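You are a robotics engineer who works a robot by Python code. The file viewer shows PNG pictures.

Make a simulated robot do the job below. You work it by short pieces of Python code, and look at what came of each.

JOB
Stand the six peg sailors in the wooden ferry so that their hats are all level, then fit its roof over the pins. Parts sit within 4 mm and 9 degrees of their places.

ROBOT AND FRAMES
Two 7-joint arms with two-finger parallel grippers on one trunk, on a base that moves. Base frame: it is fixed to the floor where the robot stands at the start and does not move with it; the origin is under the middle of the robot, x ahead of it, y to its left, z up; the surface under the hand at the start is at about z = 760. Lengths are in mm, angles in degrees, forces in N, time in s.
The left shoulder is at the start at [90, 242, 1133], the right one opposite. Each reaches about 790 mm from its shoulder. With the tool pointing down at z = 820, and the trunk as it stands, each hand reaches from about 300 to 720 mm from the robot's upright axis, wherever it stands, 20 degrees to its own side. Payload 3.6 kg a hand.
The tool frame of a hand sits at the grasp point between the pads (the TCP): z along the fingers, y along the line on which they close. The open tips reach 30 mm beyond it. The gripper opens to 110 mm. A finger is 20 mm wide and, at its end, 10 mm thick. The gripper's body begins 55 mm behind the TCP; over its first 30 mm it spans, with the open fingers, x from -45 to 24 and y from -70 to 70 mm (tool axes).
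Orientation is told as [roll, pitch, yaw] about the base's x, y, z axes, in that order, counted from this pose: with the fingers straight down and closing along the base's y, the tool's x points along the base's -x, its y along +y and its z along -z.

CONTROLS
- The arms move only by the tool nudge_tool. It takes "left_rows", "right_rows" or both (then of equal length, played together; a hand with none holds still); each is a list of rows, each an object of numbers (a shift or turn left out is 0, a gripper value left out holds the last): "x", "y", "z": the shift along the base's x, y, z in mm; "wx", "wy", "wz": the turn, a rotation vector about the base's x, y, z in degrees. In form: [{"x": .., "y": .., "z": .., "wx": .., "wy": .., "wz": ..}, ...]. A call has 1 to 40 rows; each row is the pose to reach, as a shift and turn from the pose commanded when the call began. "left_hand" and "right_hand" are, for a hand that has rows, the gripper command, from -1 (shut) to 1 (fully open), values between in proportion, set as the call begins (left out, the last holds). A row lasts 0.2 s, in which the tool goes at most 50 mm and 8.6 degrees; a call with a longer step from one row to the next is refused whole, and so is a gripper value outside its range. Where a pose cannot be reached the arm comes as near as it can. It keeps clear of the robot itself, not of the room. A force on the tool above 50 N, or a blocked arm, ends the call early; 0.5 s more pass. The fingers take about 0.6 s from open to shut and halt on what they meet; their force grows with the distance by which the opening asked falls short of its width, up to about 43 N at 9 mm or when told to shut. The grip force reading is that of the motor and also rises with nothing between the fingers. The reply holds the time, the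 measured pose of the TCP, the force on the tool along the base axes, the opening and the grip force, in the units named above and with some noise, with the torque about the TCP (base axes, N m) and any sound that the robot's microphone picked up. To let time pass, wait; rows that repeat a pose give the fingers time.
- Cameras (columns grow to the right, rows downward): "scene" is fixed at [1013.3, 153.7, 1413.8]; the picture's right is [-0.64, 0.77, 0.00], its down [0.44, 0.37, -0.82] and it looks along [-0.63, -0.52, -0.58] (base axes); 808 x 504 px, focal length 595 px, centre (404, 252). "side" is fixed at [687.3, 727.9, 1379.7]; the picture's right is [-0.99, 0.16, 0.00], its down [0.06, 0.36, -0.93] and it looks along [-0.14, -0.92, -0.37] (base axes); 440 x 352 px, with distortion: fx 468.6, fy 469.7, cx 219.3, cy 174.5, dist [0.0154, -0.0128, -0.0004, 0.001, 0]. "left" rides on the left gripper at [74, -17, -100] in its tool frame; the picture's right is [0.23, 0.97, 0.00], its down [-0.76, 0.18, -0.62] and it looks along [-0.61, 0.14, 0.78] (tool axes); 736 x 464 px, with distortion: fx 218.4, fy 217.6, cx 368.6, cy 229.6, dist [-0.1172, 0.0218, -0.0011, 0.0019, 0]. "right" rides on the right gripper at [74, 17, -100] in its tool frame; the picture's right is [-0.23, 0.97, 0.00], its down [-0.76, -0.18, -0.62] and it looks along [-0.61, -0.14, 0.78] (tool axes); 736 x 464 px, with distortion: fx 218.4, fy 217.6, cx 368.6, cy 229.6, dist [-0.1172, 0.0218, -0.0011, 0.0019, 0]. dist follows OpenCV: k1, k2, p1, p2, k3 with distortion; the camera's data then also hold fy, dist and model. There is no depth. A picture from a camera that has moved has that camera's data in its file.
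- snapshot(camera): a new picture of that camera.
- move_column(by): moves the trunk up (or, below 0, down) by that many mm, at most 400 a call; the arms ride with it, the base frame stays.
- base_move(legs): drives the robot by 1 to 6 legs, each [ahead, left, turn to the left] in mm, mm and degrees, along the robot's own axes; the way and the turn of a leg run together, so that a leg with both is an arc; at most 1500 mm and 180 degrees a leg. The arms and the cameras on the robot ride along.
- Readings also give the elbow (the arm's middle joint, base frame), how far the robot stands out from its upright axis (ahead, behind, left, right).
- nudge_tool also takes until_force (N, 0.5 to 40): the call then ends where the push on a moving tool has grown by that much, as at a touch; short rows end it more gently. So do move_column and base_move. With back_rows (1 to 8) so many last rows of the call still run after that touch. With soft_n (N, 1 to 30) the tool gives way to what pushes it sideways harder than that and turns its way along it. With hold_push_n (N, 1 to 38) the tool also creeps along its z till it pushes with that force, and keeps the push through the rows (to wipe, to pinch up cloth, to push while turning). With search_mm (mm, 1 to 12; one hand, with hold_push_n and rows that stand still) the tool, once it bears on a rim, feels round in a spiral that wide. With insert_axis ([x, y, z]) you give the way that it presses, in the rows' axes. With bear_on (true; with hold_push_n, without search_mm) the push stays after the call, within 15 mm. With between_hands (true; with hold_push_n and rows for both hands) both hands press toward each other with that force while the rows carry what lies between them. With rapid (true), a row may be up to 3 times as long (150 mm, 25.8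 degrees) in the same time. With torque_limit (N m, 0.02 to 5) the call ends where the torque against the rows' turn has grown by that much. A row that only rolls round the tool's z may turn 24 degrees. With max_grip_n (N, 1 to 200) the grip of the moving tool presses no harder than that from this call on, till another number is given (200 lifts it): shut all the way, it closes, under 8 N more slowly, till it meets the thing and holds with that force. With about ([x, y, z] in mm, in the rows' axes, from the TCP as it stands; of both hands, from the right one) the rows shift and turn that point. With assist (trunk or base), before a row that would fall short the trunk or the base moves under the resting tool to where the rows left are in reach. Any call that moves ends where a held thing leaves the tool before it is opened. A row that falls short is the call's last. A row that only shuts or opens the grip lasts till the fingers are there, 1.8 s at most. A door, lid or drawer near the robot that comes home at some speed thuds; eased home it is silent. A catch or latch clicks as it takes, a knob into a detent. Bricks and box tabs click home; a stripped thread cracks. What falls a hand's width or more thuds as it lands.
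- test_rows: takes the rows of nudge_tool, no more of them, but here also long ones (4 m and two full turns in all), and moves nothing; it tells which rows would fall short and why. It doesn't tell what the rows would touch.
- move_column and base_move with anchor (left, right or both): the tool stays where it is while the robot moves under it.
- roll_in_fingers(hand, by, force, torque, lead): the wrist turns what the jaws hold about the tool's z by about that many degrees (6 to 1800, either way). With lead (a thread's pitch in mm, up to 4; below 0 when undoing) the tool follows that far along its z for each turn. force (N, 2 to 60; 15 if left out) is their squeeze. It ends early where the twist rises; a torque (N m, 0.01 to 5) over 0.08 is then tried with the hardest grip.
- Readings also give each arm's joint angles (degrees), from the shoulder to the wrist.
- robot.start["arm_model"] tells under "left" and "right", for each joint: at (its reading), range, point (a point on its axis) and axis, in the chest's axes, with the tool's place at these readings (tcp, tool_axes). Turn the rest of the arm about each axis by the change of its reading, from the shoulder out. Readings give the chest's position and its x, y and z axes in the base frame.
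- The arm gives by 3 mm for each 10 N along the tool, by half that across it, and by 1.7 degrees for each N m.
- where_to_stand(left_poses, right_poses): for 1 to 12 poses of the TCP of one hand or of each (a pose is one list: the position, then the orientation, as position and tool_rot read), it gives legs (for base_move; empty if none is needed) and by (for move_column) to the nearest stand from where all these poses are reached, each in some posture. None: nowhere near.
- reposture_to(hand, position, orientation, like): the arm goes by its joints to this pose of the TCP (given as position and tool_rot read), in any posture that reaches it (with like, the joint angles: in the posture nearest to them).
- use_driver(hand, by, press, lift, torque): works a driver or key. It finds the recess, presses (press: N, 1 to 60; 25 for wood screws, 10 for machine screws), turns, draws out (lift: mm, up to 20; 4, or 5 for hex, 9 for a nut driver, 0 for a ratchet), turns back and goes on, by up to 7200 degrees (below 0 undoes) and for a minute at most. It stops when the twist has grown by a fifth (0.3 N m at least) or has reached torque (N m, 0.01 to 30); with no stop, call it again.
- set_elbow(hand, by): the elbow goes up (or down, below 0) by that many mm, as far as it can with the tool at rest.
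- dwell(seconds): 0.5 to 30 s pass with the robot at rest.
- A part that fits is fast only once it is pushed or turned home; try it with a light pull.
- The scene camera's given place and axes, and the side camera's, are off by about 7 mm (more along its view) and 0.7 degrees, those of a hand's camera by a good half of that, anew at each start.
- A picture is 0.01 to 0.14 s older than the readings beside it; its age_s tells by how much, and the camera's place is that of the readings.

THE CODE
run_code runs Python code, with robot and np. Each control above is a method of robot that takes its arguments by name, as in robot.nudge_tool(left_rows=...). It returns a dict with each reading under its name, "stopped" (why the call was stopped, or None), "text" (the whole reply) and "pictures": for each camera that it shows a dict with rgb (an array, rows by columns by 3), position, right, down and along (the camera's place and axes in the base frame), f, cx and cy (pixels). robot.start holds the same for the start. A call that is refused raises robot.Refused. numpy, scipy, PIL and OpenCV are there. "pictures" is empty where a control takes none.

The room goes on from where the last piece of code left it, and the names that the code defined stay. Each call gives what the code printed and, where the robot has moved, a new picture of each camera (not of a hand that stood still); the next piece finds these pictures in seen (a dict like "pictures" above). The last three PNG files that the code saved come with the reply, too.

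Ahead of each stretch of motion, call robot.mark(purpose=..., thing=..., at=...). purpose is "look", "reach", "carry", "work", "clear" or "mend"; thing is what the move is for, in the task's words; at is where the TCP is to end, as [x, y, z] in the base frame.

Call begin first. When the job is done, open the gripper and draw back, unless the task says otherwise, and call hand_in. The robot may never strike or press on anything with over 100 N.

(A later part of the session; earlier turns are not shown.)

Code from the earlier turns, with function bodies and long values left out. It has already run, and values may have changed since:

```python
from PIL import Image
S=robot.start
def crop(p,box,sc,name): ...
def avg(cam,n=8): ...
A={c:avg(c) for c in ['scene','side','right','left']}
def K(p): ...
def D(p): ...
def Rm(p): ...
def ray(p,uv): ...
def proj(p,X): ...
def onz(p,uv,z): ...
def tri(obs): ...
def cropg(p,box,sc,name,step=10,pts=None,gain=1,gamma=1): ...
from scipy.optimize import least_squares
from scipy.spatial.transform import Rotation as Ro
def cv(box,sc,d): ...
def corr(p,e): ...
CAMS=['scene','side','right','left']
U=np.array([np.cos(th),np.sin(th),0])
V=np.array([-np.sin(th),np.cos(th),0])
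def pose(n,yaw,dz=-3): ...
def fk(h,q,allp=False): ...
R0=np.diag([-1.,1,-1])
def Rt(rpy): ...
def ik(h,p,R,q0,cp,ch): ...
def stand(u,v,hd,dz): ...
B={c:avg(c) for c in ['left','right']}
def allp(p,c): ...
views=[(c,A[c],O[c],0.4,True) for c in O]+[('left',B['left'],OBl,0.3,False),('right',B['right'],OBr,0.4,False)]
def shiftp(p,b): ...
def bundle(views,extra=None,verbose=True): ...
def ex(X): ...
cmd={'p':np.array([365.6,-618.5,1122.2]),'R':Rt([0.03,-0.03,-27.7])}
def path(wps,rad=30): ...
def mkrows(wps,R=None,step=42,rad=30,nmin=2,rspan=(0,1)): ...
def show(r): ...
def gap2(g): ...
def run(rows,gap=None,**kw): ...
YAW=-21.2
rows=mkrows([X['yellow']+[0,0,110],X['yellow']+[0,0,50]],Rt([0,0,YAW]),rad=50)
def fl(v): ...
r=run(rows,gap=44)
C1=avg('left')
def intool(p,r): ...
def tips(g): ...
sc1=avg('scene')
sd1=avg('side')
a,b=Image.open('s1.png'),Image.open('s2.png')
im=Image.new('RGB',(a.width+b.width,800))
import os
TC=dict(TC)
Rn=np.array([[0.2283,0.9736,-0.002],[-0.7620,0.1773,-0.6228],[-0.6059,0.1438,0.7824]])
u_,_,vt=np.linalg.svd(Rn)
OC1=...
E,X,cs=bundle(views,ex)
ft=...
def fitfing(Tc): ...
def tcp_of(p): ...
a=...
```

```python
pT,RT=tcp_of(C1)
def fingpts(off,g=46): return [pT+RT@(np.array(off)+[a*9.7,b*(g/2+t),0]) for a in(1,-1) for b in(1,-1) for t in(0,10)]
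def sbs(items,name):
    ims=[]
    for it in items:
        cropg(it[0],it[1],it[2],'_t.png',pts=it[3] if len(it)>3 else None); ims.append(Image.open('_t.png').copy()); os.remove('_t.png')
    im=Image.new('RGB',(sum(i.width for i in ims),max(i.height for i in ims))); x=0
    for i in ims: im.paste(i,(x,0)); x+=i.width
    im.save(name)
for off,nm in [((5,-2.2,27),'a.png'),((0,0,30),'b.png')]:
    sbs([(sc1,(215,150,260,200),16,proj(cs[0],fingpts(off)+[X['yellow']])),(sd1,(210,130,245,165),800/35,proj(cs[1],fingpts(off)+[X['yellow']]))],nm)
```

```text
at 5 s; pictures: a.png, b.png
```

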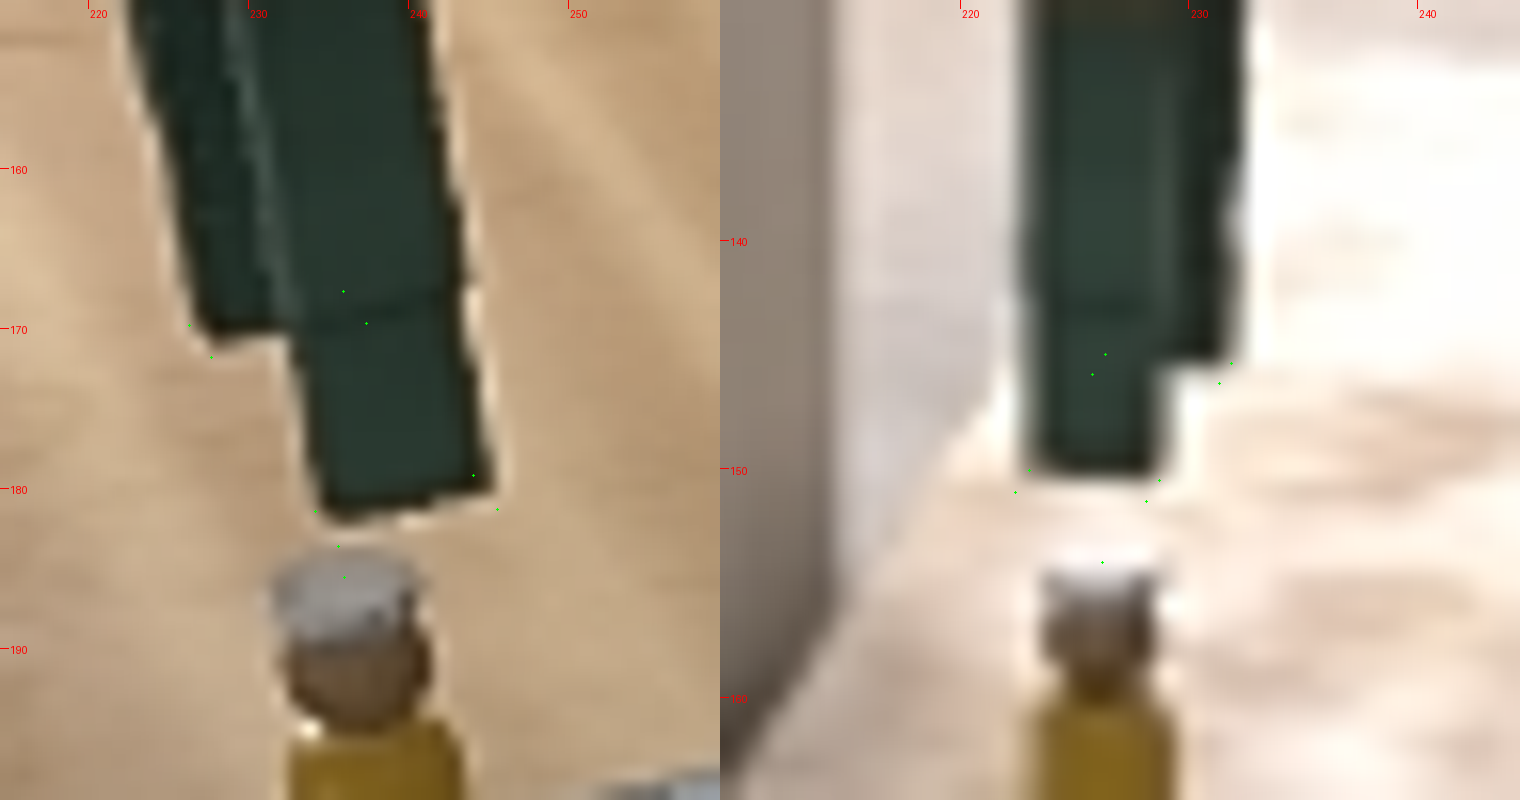

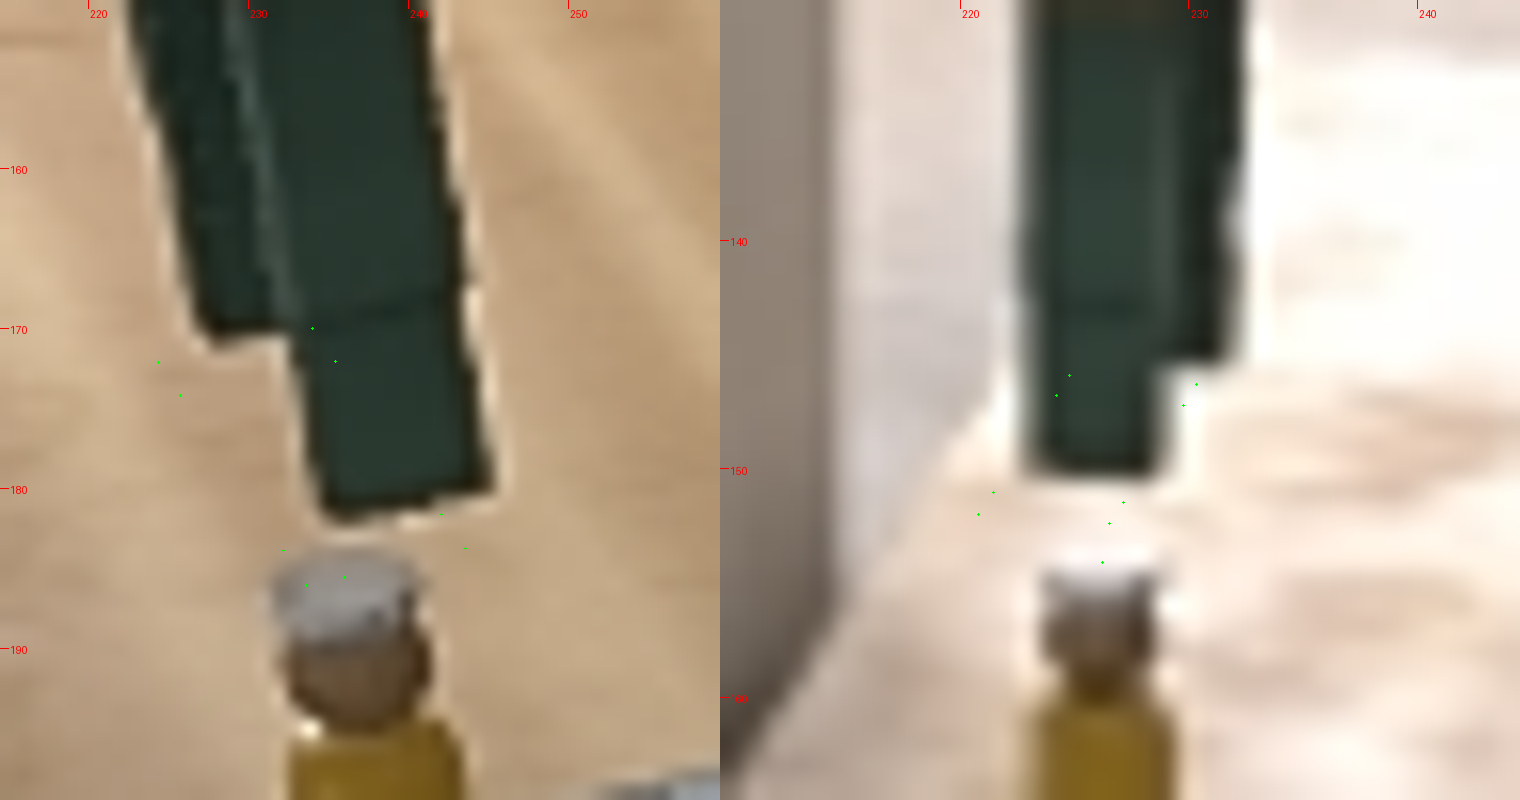

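```python
import inspect
def bundle(views,extra=None,verbose=True):
    names=sorted({n for v in views for n in v[2] if sum(n in w[2] for w in views)>=2})
    X0=np.array([tri([(v[1],v[2][n]) for v in views if n in v[2]])[0] for n in names])
    sg={'scene':[5,5,8,.45,.45,.45],'side':[5,5,8,.45,.45,.45],'right':[3,3,4,.3,.3,.3],'left':[4,4,5,.3,.3,.3]}
    nv=len(views)
    def un(x):
        E={c:x[6*i:6*i+6] for i,c in enumerate(CAMS)}
        Vv=x[27:27+6*nv].reshape(-1,6)
        return E,x[24:27],Vv,dict(zip(names,x[27+6*nv:].reshape(-1,3)))
    def cam(i,E,b,Vv):
        c,p,o,s,old=views[i]; q=corr(p,E[c]+Vv[i]); return shiftp(q,b) if old else q
    FP=[[a*9.65,b*(g+2.1)/2,30] for g,a,b,uv in ft]; FU=np.array([t[3] for t in ft])
    def f(x):
        E,b,Vv,X=un(x); r=[E[c]/sg[c] for c in CAMS]+[b/[5,5,.4]]
        r.append((proj(corr(TC,E['left']),FP)-FU).ravel()/.5)
        for i,(c,p,o,s,old) in enumerate(views):
            r.append(Vv[i]/(np.array([.5,.5,.5,.08,.08,.08]) if c in('left','right') else 1e-2))
            q=cam(i,E,b,Vv); ns=[n for n in o if n in X]
            r.append(((proj(q,[X[n] for n in ns])-np.array([o[n] for n in ns]))/s).ravel())
        if extra: r.append(np.array(extra(X)))
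        return np.concatenate(r)
    s=least_squares(f,np.r_[np.zeros(27+6*nv),X0.ravel()],loss='soft_l1',f_scale=2,x_scale='jac')
    E,b,Vv,X=un(s.x)
    cs=[cam(i,E,b,Vv) for i in range(nv)]
    if verbose:
        sd=np.sqrt(np.diag(np.linalg.inv(s.jac.T@s.jac))); Es,_,_,Xs=un(sd)
        print('base',b.round(2)); print(Vv[4:].round(2))
        for c in CAMS: print(c,np.round(E[c],2),'+-',Es[c].round(2))
        for n in names: print(n,np.round(X[n],1),'+-',Xs[n].round(1),'maxres',max(np.abs(proj(cs[i],X[n])[0]-v[2][n]).max().round(1) for i,v in enumerate(views) if n in v[2]))
    return E,X,cs
E,X,cs=bundle(views,ex)
def circ(c,rad,n=40,R=np.eye(3)):
    a=np.linspace(0,2*np.pi,n,endpoint=False); return np.array(c)+(np.c_[np.cos(a),np.sin(a),0*a]*rad)@R.T
def pegpts(top,H): return np.r_[circ(top,9),circ(top-[0,0,H],10),circ(top-[0,0,20],10)]
ZT=X['rhN'][2]-7
pp=np.concatenate([pegpts(X[n],X[n][2]-ZT) for n in['yellow','purple','orange','red','blue','green']])
sbs([(C1,(340,130,410,255),8,proj(cs[-1],pp)),(sc1,(220,175,260,230),18,proj(cs[0],pp))],'a.png')
sbs([(sc1,(155,400,250,490),10,proj(cs[0],pp)),(sc1,(355,285,390,340),16,proj(cs[0],pp))],'b.png')
```

```text
base [-0.8  -2.44 -0.04]
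[[ 0.18 -0.04 -0.05 -0.02 -0.03  0.05]
 [ 0.09  0.01 -0.03  0.01 -0.   -0.01]
 [-0.25  0.04 -0.04  0.01  0.01 -0.05]]
scene [ 6.8   0.58 -6.88 -0.19 -0.25  0.04] +- [2.95 2.75 3.16 0.16 0.18 0.17]
side [-1.45  1.5   2.06  0.28 -0.23 -0.01] +- [3.51 3.31 4.61 0.13 0.16 0.21]
right [ 0.97 -0.62  7.26 -0.07  0.14 -0.08] +- [1.7  1.75 1.47 0.19 0.14 0.13]
left [ 0.62  3.98  5.54 -0.13 -0.08 -0.37] +- [0.28 0.39 0.41 0.14 0.1  0.1 ]
F1 [ 612.8 -588.9  815.6] +- [1.2 0.9 1.2] maxres 0.1
F2 [ 629.3 -546.1  815.6] +- [1.3 1.  1.2] maxres 0.2
F3 [ 646.1 -503.3  815.6] +- [1.5 1.1 1.2] maxres 0.2
N1 [ 570.  -572.2  815.6] +- [1.1 0.8 1.2] maxres 0.2
N2 [ 586.5 -529.4  815.6] +- [1.2 0.9 1.2] maxres 0.3
N3 [ 603.  -486.6  815.6] +- [1.3 1.1 1.2] maxres 0.2
bFb [ 594.6 -647.7  857. ] +- [1.2 0.9 1.3] maxres 0.6
bFs [ 603.1 -623.7  857.5] +- [1.2 0.9 1.3] maxres 0.3
bNb [ 544.8 -625.1  858.4] +- [1.1 1.3 1.4] maxres 0.3
blue [ 817.4 -372.9  824. ] +- [1.9 2.4 2.3] maxres 0.1
funnel [ 646.5 -275.2  811.9] +- [1.6 1.6 1.4] maxres 0.1
green [ 805.  -287.   834.2] +- [1.9 1.7 1.4] maxres 0.1
orange [ 565.1 -734.3  839.3] +- [1.2 0.9 1.4] maxres 0.3
pinB [ 573.2 -626.2  870.6] +- [1.1 0.8 1.1] maxres 0.3
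pinS [ 641.4 -449.2  870.8] +- [1.3 1.2 1.1] maxres 0.4
purple [ 502.5 -752.6  829.5] +- [1.  0.7 1.3] maxres 0.2
red [ 500.6 -326.7  844. ] +- [1.3 1.3 1.3] maxres 0.1
rhF [ 740.3 -294.7  777.7] +- [1.8 1.7 1.5] maxres 0.2
rhN [ 555.  -254.1  777.7] +- [1.5 1.6 1.5] maxres 0.2
sFb [ 662.7 -470.9  856.7] +- [1.5 1.4 1.4] maxres 0.0
sFs [ 671.8 -446.2  858.5] +- [1.5 1.4 1.4] maxres 0.1
yellow [ 423.4 -757.2  849.5] +- [0.8 0.6 1.4] maxres 0.3
at 5 s; pictures: a.png, b.png
```

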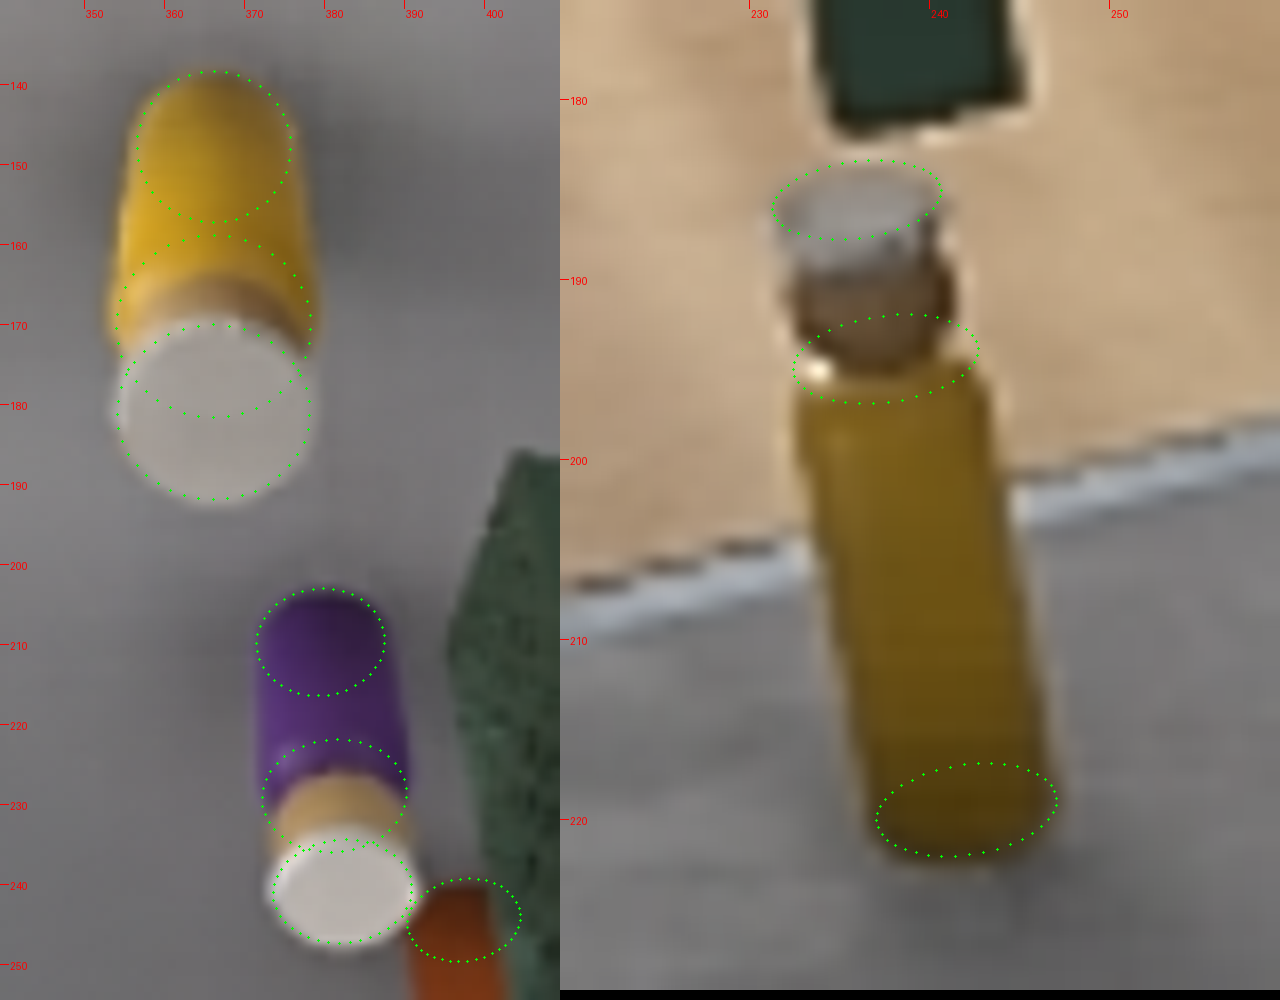

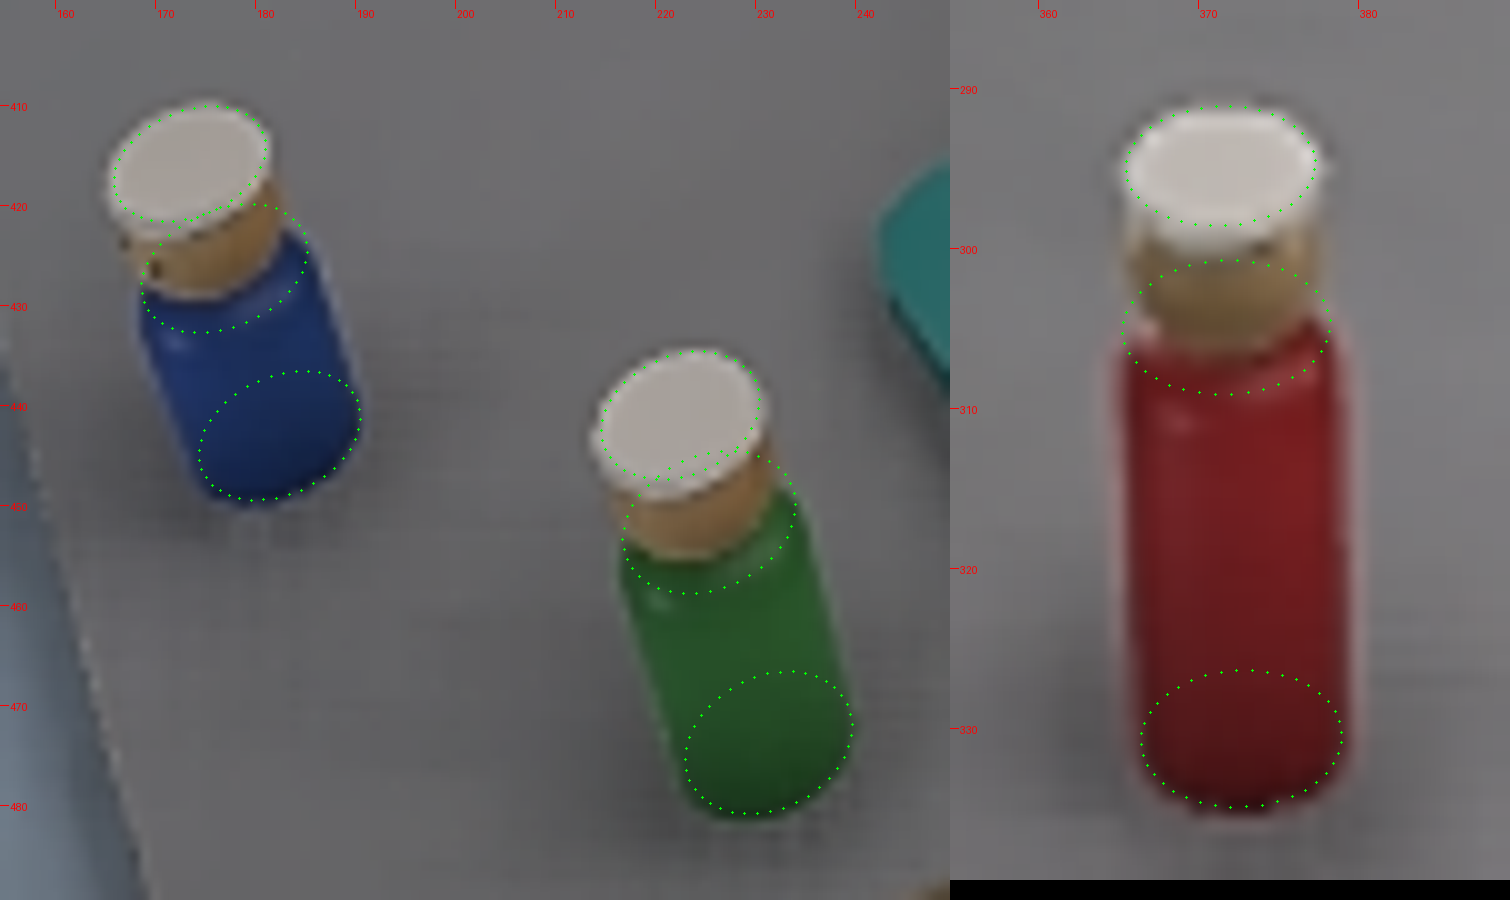

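```python
def now():
    p=robot.snapshot(camera='left')['pictures']['left']; return tcp_of(p)
def offs(): return now()[0]-cmd['p']
def hold(n=1): return [dict(x=0.)]*n
o=offs(); print(o)
r=run(mkrows([X['yellow']+[0,0,30]-o,X['yellow']+[0,0,-3]-o],Rt([-0.08,0.09,YAW]),step=22,rad=15))
print(now()[0],X['yellow'])
C2=avg('left')
cropg(C2,(310,140,440,260),8,'a.png',pts=proj(corr(C2,E['left']),pp))
```

```text
[ 1.7008257   1.16560099 -1.90013398]
t 6.5 stop None | pos [421.5, -756.9, 848.0] rot [0.1, -0.1, -21.4] cmd [ 421.7 -758.4  848.4] F [-0.1, -0.3, -0.9] M [0.0, 0.0, -0.02] gap 43.9 grip 0.0 q [105.0, -15.9, -114.8, 66.7, 127.2, -80.7, 108.4] chest [134.1, -461.4, 1137.5]
{"left joints allow a turn about the tool's z of": [290.0, -70.0]}
[ 421.65181107 -756.00022732  847.38134698] [ 423.418911   -757.19725722  849.46515103]
at 6 s; pictures: scene, left, side, a.png
```

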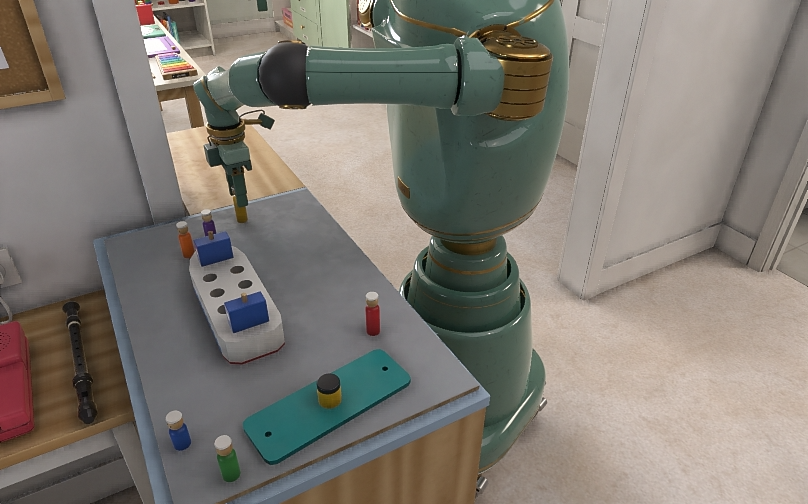

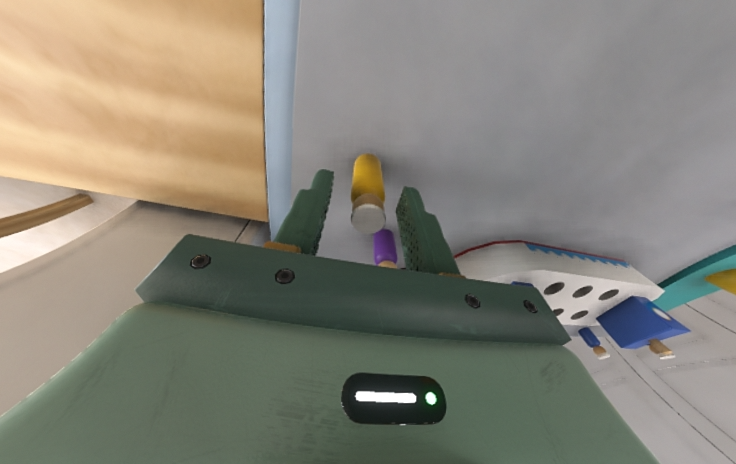

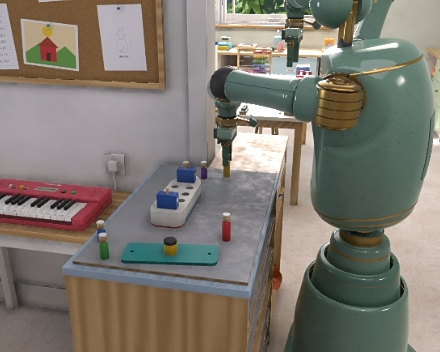

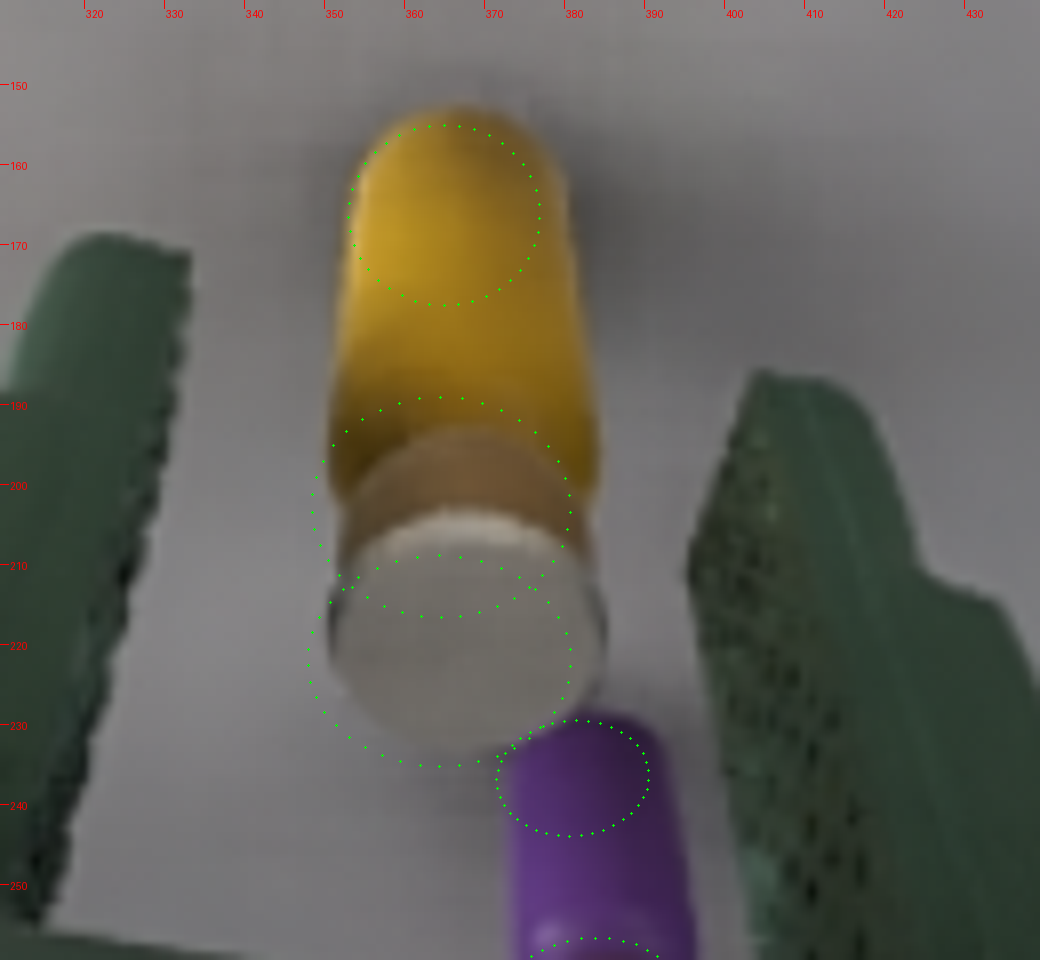

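```python
TCc=corr(TC,E['left'])
h=onz(TCc,(367.9,219.6),-3); print(h)
assert np.abs(h[:2]).max()<2
r=run(hold(1),gap=0,max_grip_n=25)
C3=avg('left')
cropg(C3,(310,140,440,260),8,'a.png',pts=proj(TCc,np.r_[circ([0,0,-3],9.5),circ([0,0,76.5],10.5)]))
```

```text
[ 1.05988356  0.75725916 -3.        ]
t 7.6 stop None | pos [421.4, -756.5, 848.0] rot [-0.1, 0.1, -21.2] cmd [ 421.7 -758.4  848.4] F [1.0, 0.7, 1.7] M [-0.07, -0.03, 0.0] gap 20.4 grip 22.2 q [105.0, -15.6, -114.7, 67.1, 127.0, -80.3, 108.4] chest [134.2, -461.4, 1137.5]
{'left_mean force': [0.09, -0.22, 0.21], 'right_mean force': [-0.04, -0.18, -0.16], "left joints allow a turn about the tool's z of": [290.0, -70.0]}
at 8 s; pictures: scene, left, side, a.png
```

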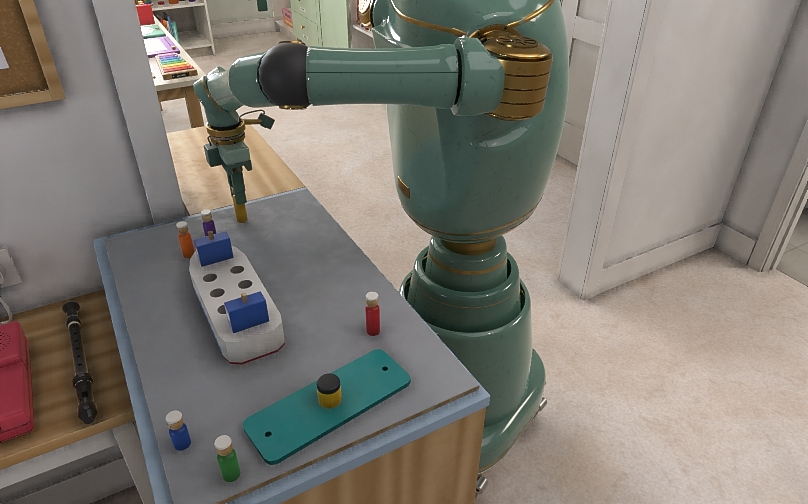

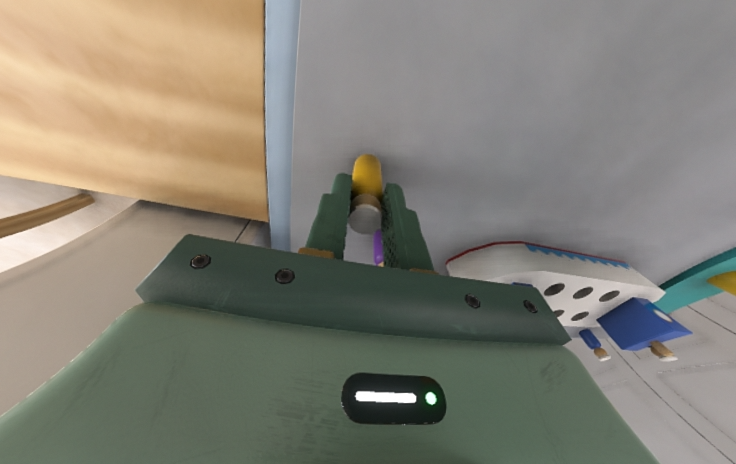

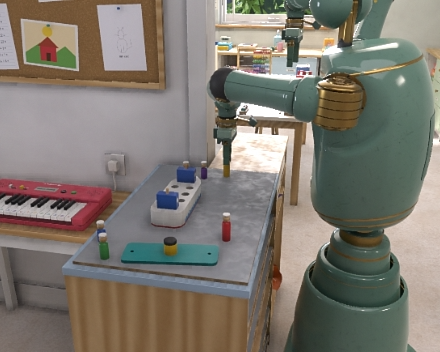

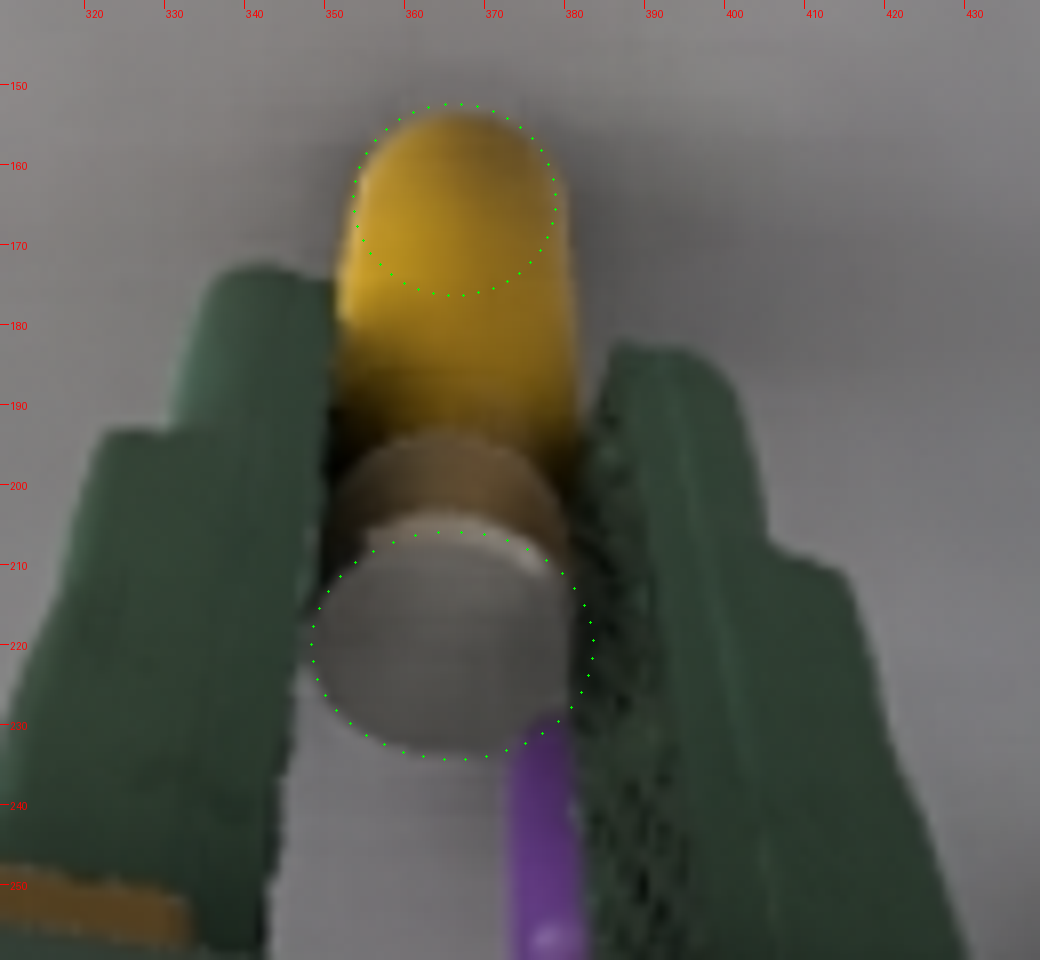

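```python
HN=['N1','N2','N3','F1','F2','F3']
FC=np.mean([X[n] for n in HN],0)
tgt=FC+3*U-26*V; tgt[2]=925
robot.mark(purpose='carry',thing='yellow peg sailor',at=fl(tgt))
p0=cmd['p'].copy()
rows=mkrows([[p0[0],p0[1],960],[tgt[0],tgt[1],965],tgt],rad=[60,35])
print(len(rows),robot.test_rows(left_rows=rows)['text'])
r=run(rows)
C4=avg('left',16)
c4=corr(C4,E['left'])
hp=np.concatenate([circ(X[n],12) for n in HN])
cropg(C4,(310,85,480,215),8,'a.png',pts=proj(c4,hp))
cropg(C4,(310,85,480,215),8,'b.png',gain=2.8)
```

```text
12 every row is in reach
t 10.5 stop None | pos [599.6, -559.1, 926.3] rot [-0.1, 0.2, -21.2] cmd [ 601.3 -563.1  925. ] F [-0.8, 0.0, -0.7] M [-0.01, -0.01, -0.02] gap 20.4 grip 22.9 q [115.1, 27.5, -112.2, 93.8, 127.5, -87.8, 94.2] chest [134.3, -461.3, 1137.3]
{"left joints allow a turn about the tool's z of": [300.0, -100.0]}
at 10 s; pictures: scene, left, side, a.png, b.png
```

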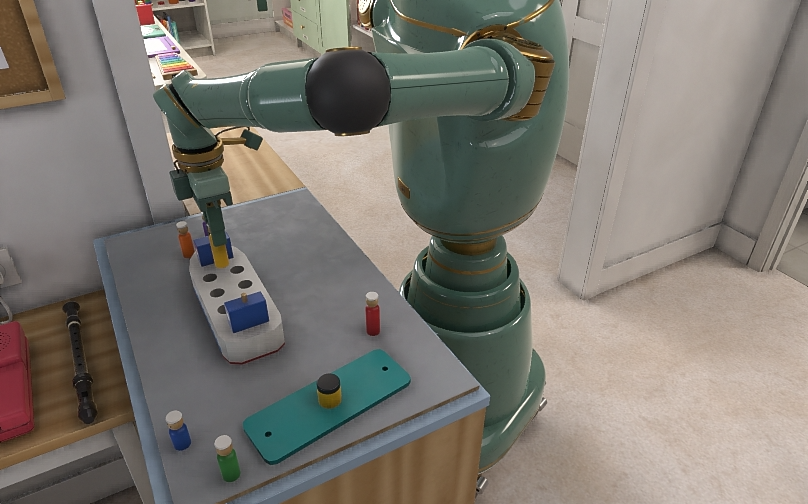

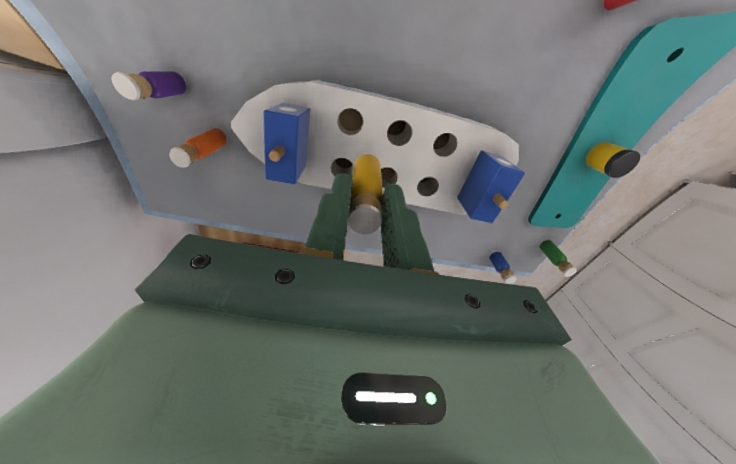

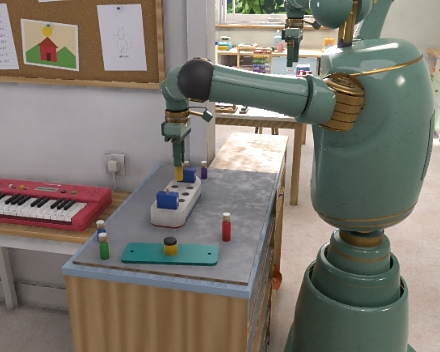

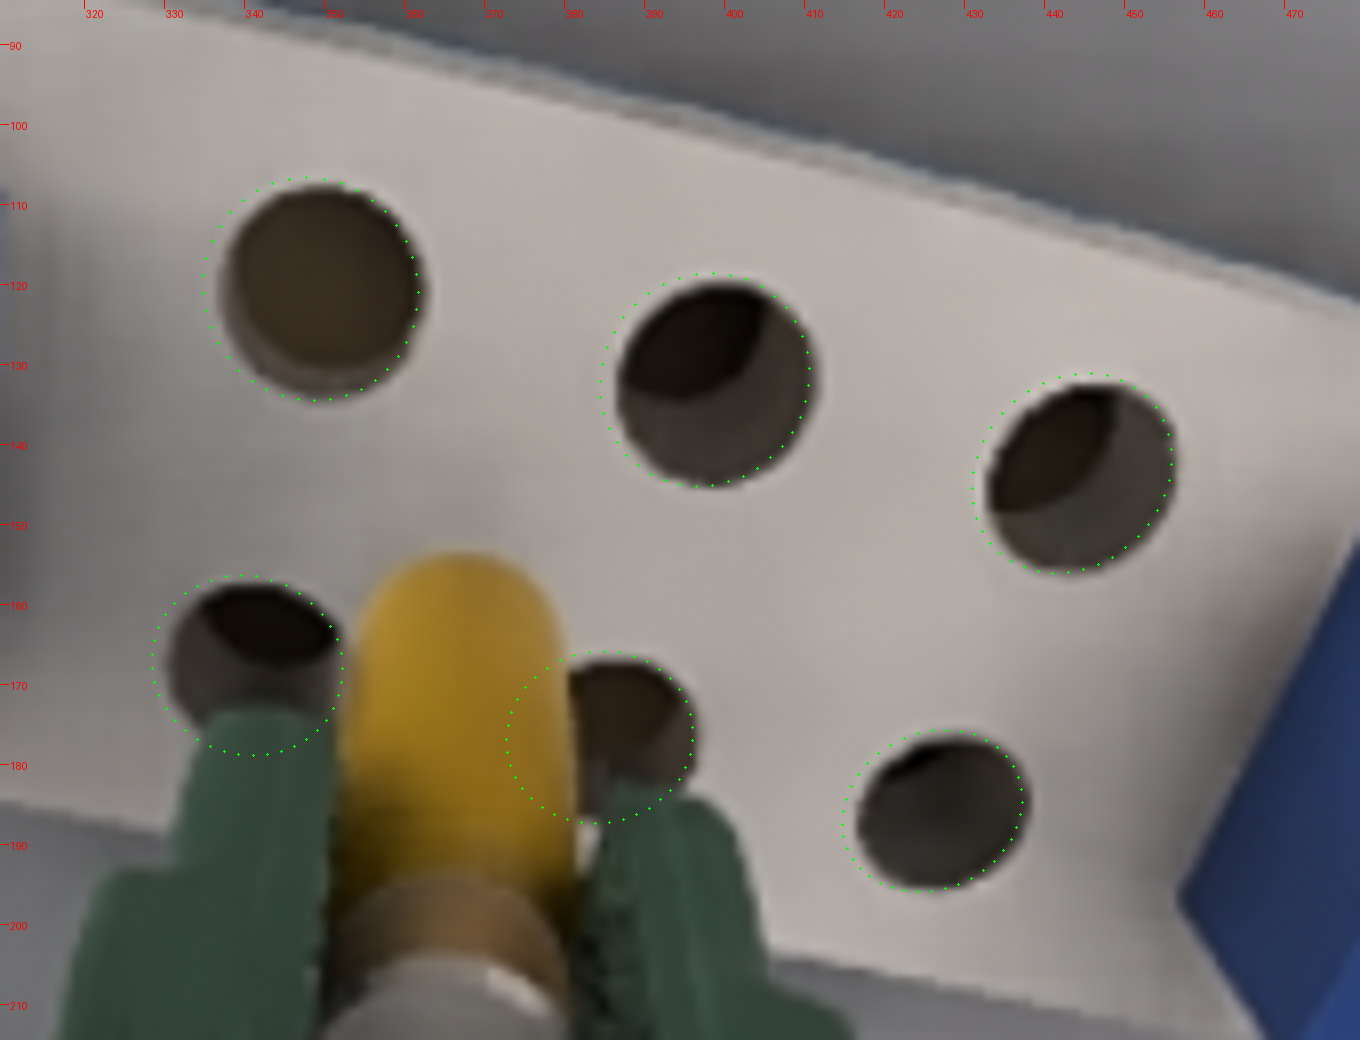

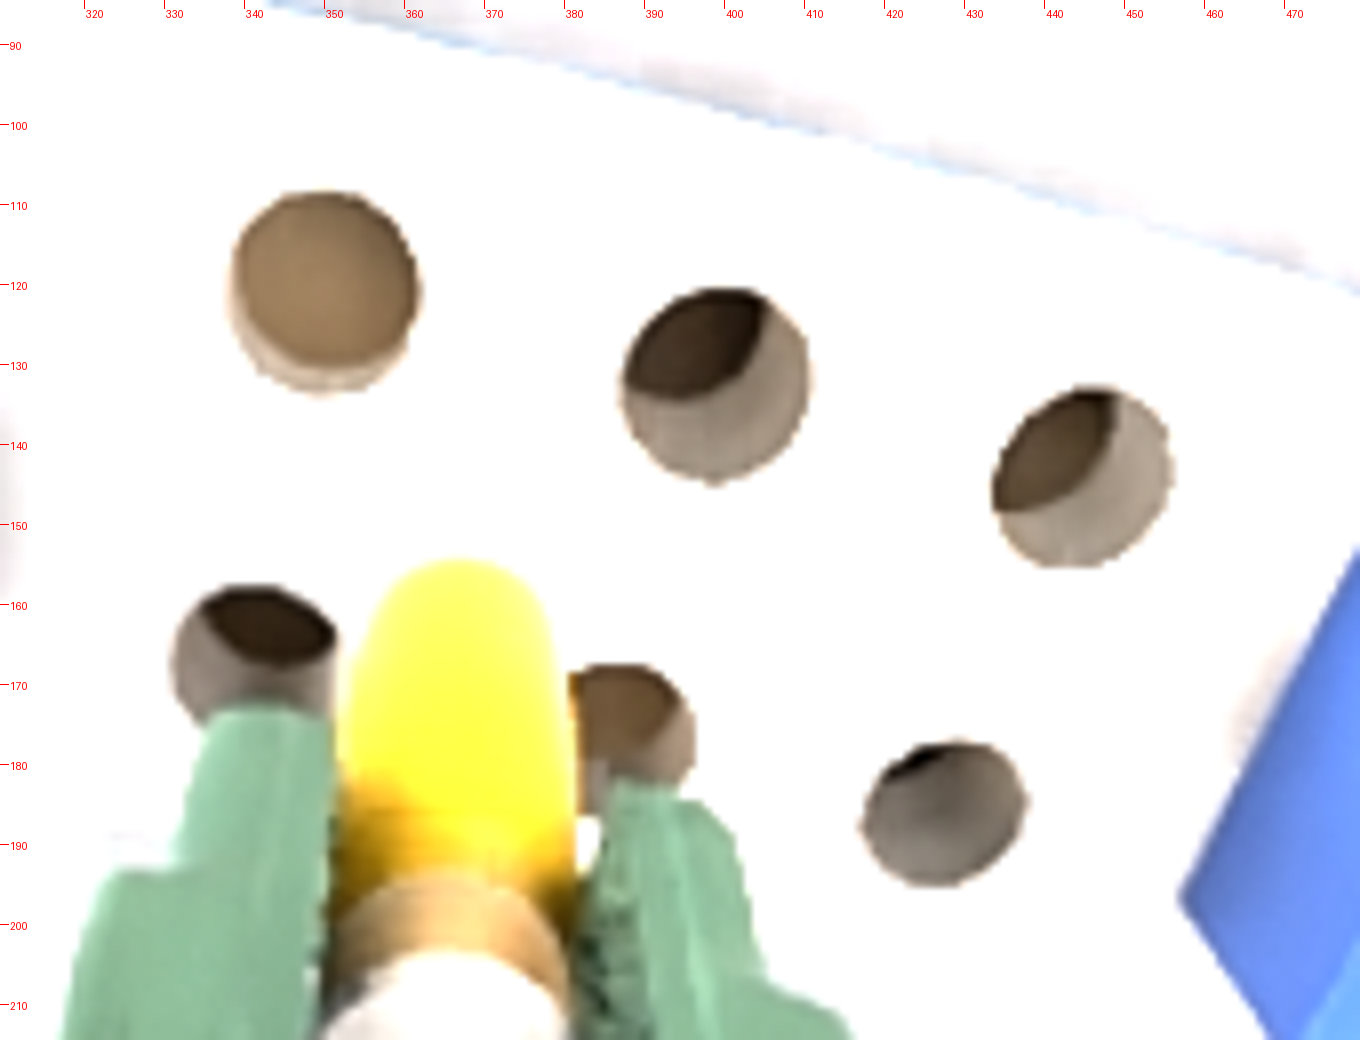

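```python
from scipy.ndimage import map_coordinates, gaussian_filter1d
def gray(p): return np.asarray(p['rgb'],float).mean(2)
def samp(g,uv): return map_coordinates(g,[uv[...,1],uv[...,0]],order=3,mode='nearest')
def edges(g,cam,c,rad,w=3,sign=1,n=72,R=np.eye(3)):
    a=proj(cam,circ(c,rad,n,R)); t=np.roll(a,-1,0)-np.roll(a,1,0); nn=np.c_[t[:,1],-t[:,0]]; nn/=np.linalg.norm(nn,axis=1)[:,None]
    nn*=np.sign(((a-a.mean(0))*nn).sum(1))[:,None]
    s=np.arange(-w,w+.01,.05); v=samp(g,a[:,None]+s[None,:,None]*nn[:,None]); d=gaussian_filter1d(v,8,axis=1,order=1,mode='nearest')*20
    d=np.abs(d) if sign==0 else d*sign
    k=d.argmax(1); return a+s[k][:,None]*nn,d.max(1),nn
def fitrim(p,cam,c,rad=11.7,fixr=False,w=3,thr=25):
    g=gray(p); c=np.array(c,float); rgb=np.asarray(p['rgb'],float)
    for it in range(3):
        e,st,nn=edges(g,cam,c,rad,w if it==0 else 1.8)
        o=np.stack([samp(rgb[...,j],e+2*nn) for j in range(3)],1); i=np.stack([samp(rgb[...,j],e-2*nn) for j in range(3)],1)
        ok=(st>thr)&((o.max(1)-o.min(1))<.22*o.max(1))&(o.mean(1)>80)&(i.mean(1)<.72*o.mean(1))&(i[:,1]<i[:,0]+4)
        if ok.sum()<8: return None
        P=np.array([onz(cam,q,c[2])[:2] for q in e[ok]])
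        s=least_squares(lambda x:np.linalg.norm(P-x[:2],axis=1)-(rad if fixr else x[2]),[c[0],c[1],rad],loss='soft_l1',f_scale=.15)
        c[:2]=s.x[:2]; rad=rad if fixr else s.x[2]
    return c,rad,ok.sum(),np.std(s.fun)
H4={}
for n in HN:
    c,rad,k,sd=fitrim(C4,c4,X[n]); H4[n]=(c,rad); print(n,c.round(2),(c-X[n]).round(2),round(rad,2),k,round(sd,2))
RH=np.mean([H4[n][1] for n in['N1','N2','N3','F3']])
g=gray(C4); DEP={}; pts=[]
for n in HN:
    c=fitrim(C4,c4,H4[n][0],RH,True)[0]; H4[n]=(c,RH); sc=[]; ds=np.arange(8,46,.25)
    for d in ds:
        a=proj(c4,circ(c-[0,0,d],RH,90)); ins=np.array([np.linalg.norm(onz(c4,q,c[2])-c) for q in a])<RH-1.6
        if n in('F1','F2'): ins&=(a[:,1]<(171 if n=='F1' else 181))&((a[:,0]>382.5)|(n=='F1'))
        if ins.sum()<4: sc.append(0); continue
        sc.append((map_coordinates(g,proj(c4,circ(c-[0,0,d],RH+.6,90))[ins].T[::-1],order=1)-map_coordinates(g,proj(c4,circ(c-[0,0,d],RH-.6,90))[ins].T[::-1],order=1)).mean())
    DEP[n]=ds[np.argmax(sc)]; print(n,DEP[n],round(max(sc),1)); pts.append(circ(c-[0,0,DEP[n]],RH))
cropg(C4,(320,100,470,205),10,'a.png',gain=2,pts=proj(c4,np.concatenate(pts)))
cropg(C4,(100,60,320,195),7,'b.png',pts=allp(C4,'left'))
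cropg(C4,(450,30,700,290),5,'c.png',pts=allp(C4,'left'))
```

```text
N1 [ 570.62 -570.97  815.57] [0.59 1.25 0.  ] 11.51 72 0.2
N2 [ 587.27 -528.1   815.58] [0.78 1.32 0.  ] 11.52 72 0.13
N3 [ 603.75 -485.24  815.59] [0.77 1.39 0.  ] 11.47 72 0.15
F1 [ 613.5  -587.5   815.58] [0.7  1.36 0.  ] 11.53 39 0.13
F2 [ 630.02 -544.65  815.59] [0.76 1.47 0.  ] 11.39 32 0.17
F3 [ 646.68 -501.8   815.58] [0.62 1.54 0.  ] 11.48 72 0.18
N1 14.25 17.2
N2 39.75 18.3
N3 24.25 18.7
F1 29.5 15.6
F2 19.75 8.2
F3 35.25 11.0
at 10 s; pictures: a.png, b.png, c.png
```

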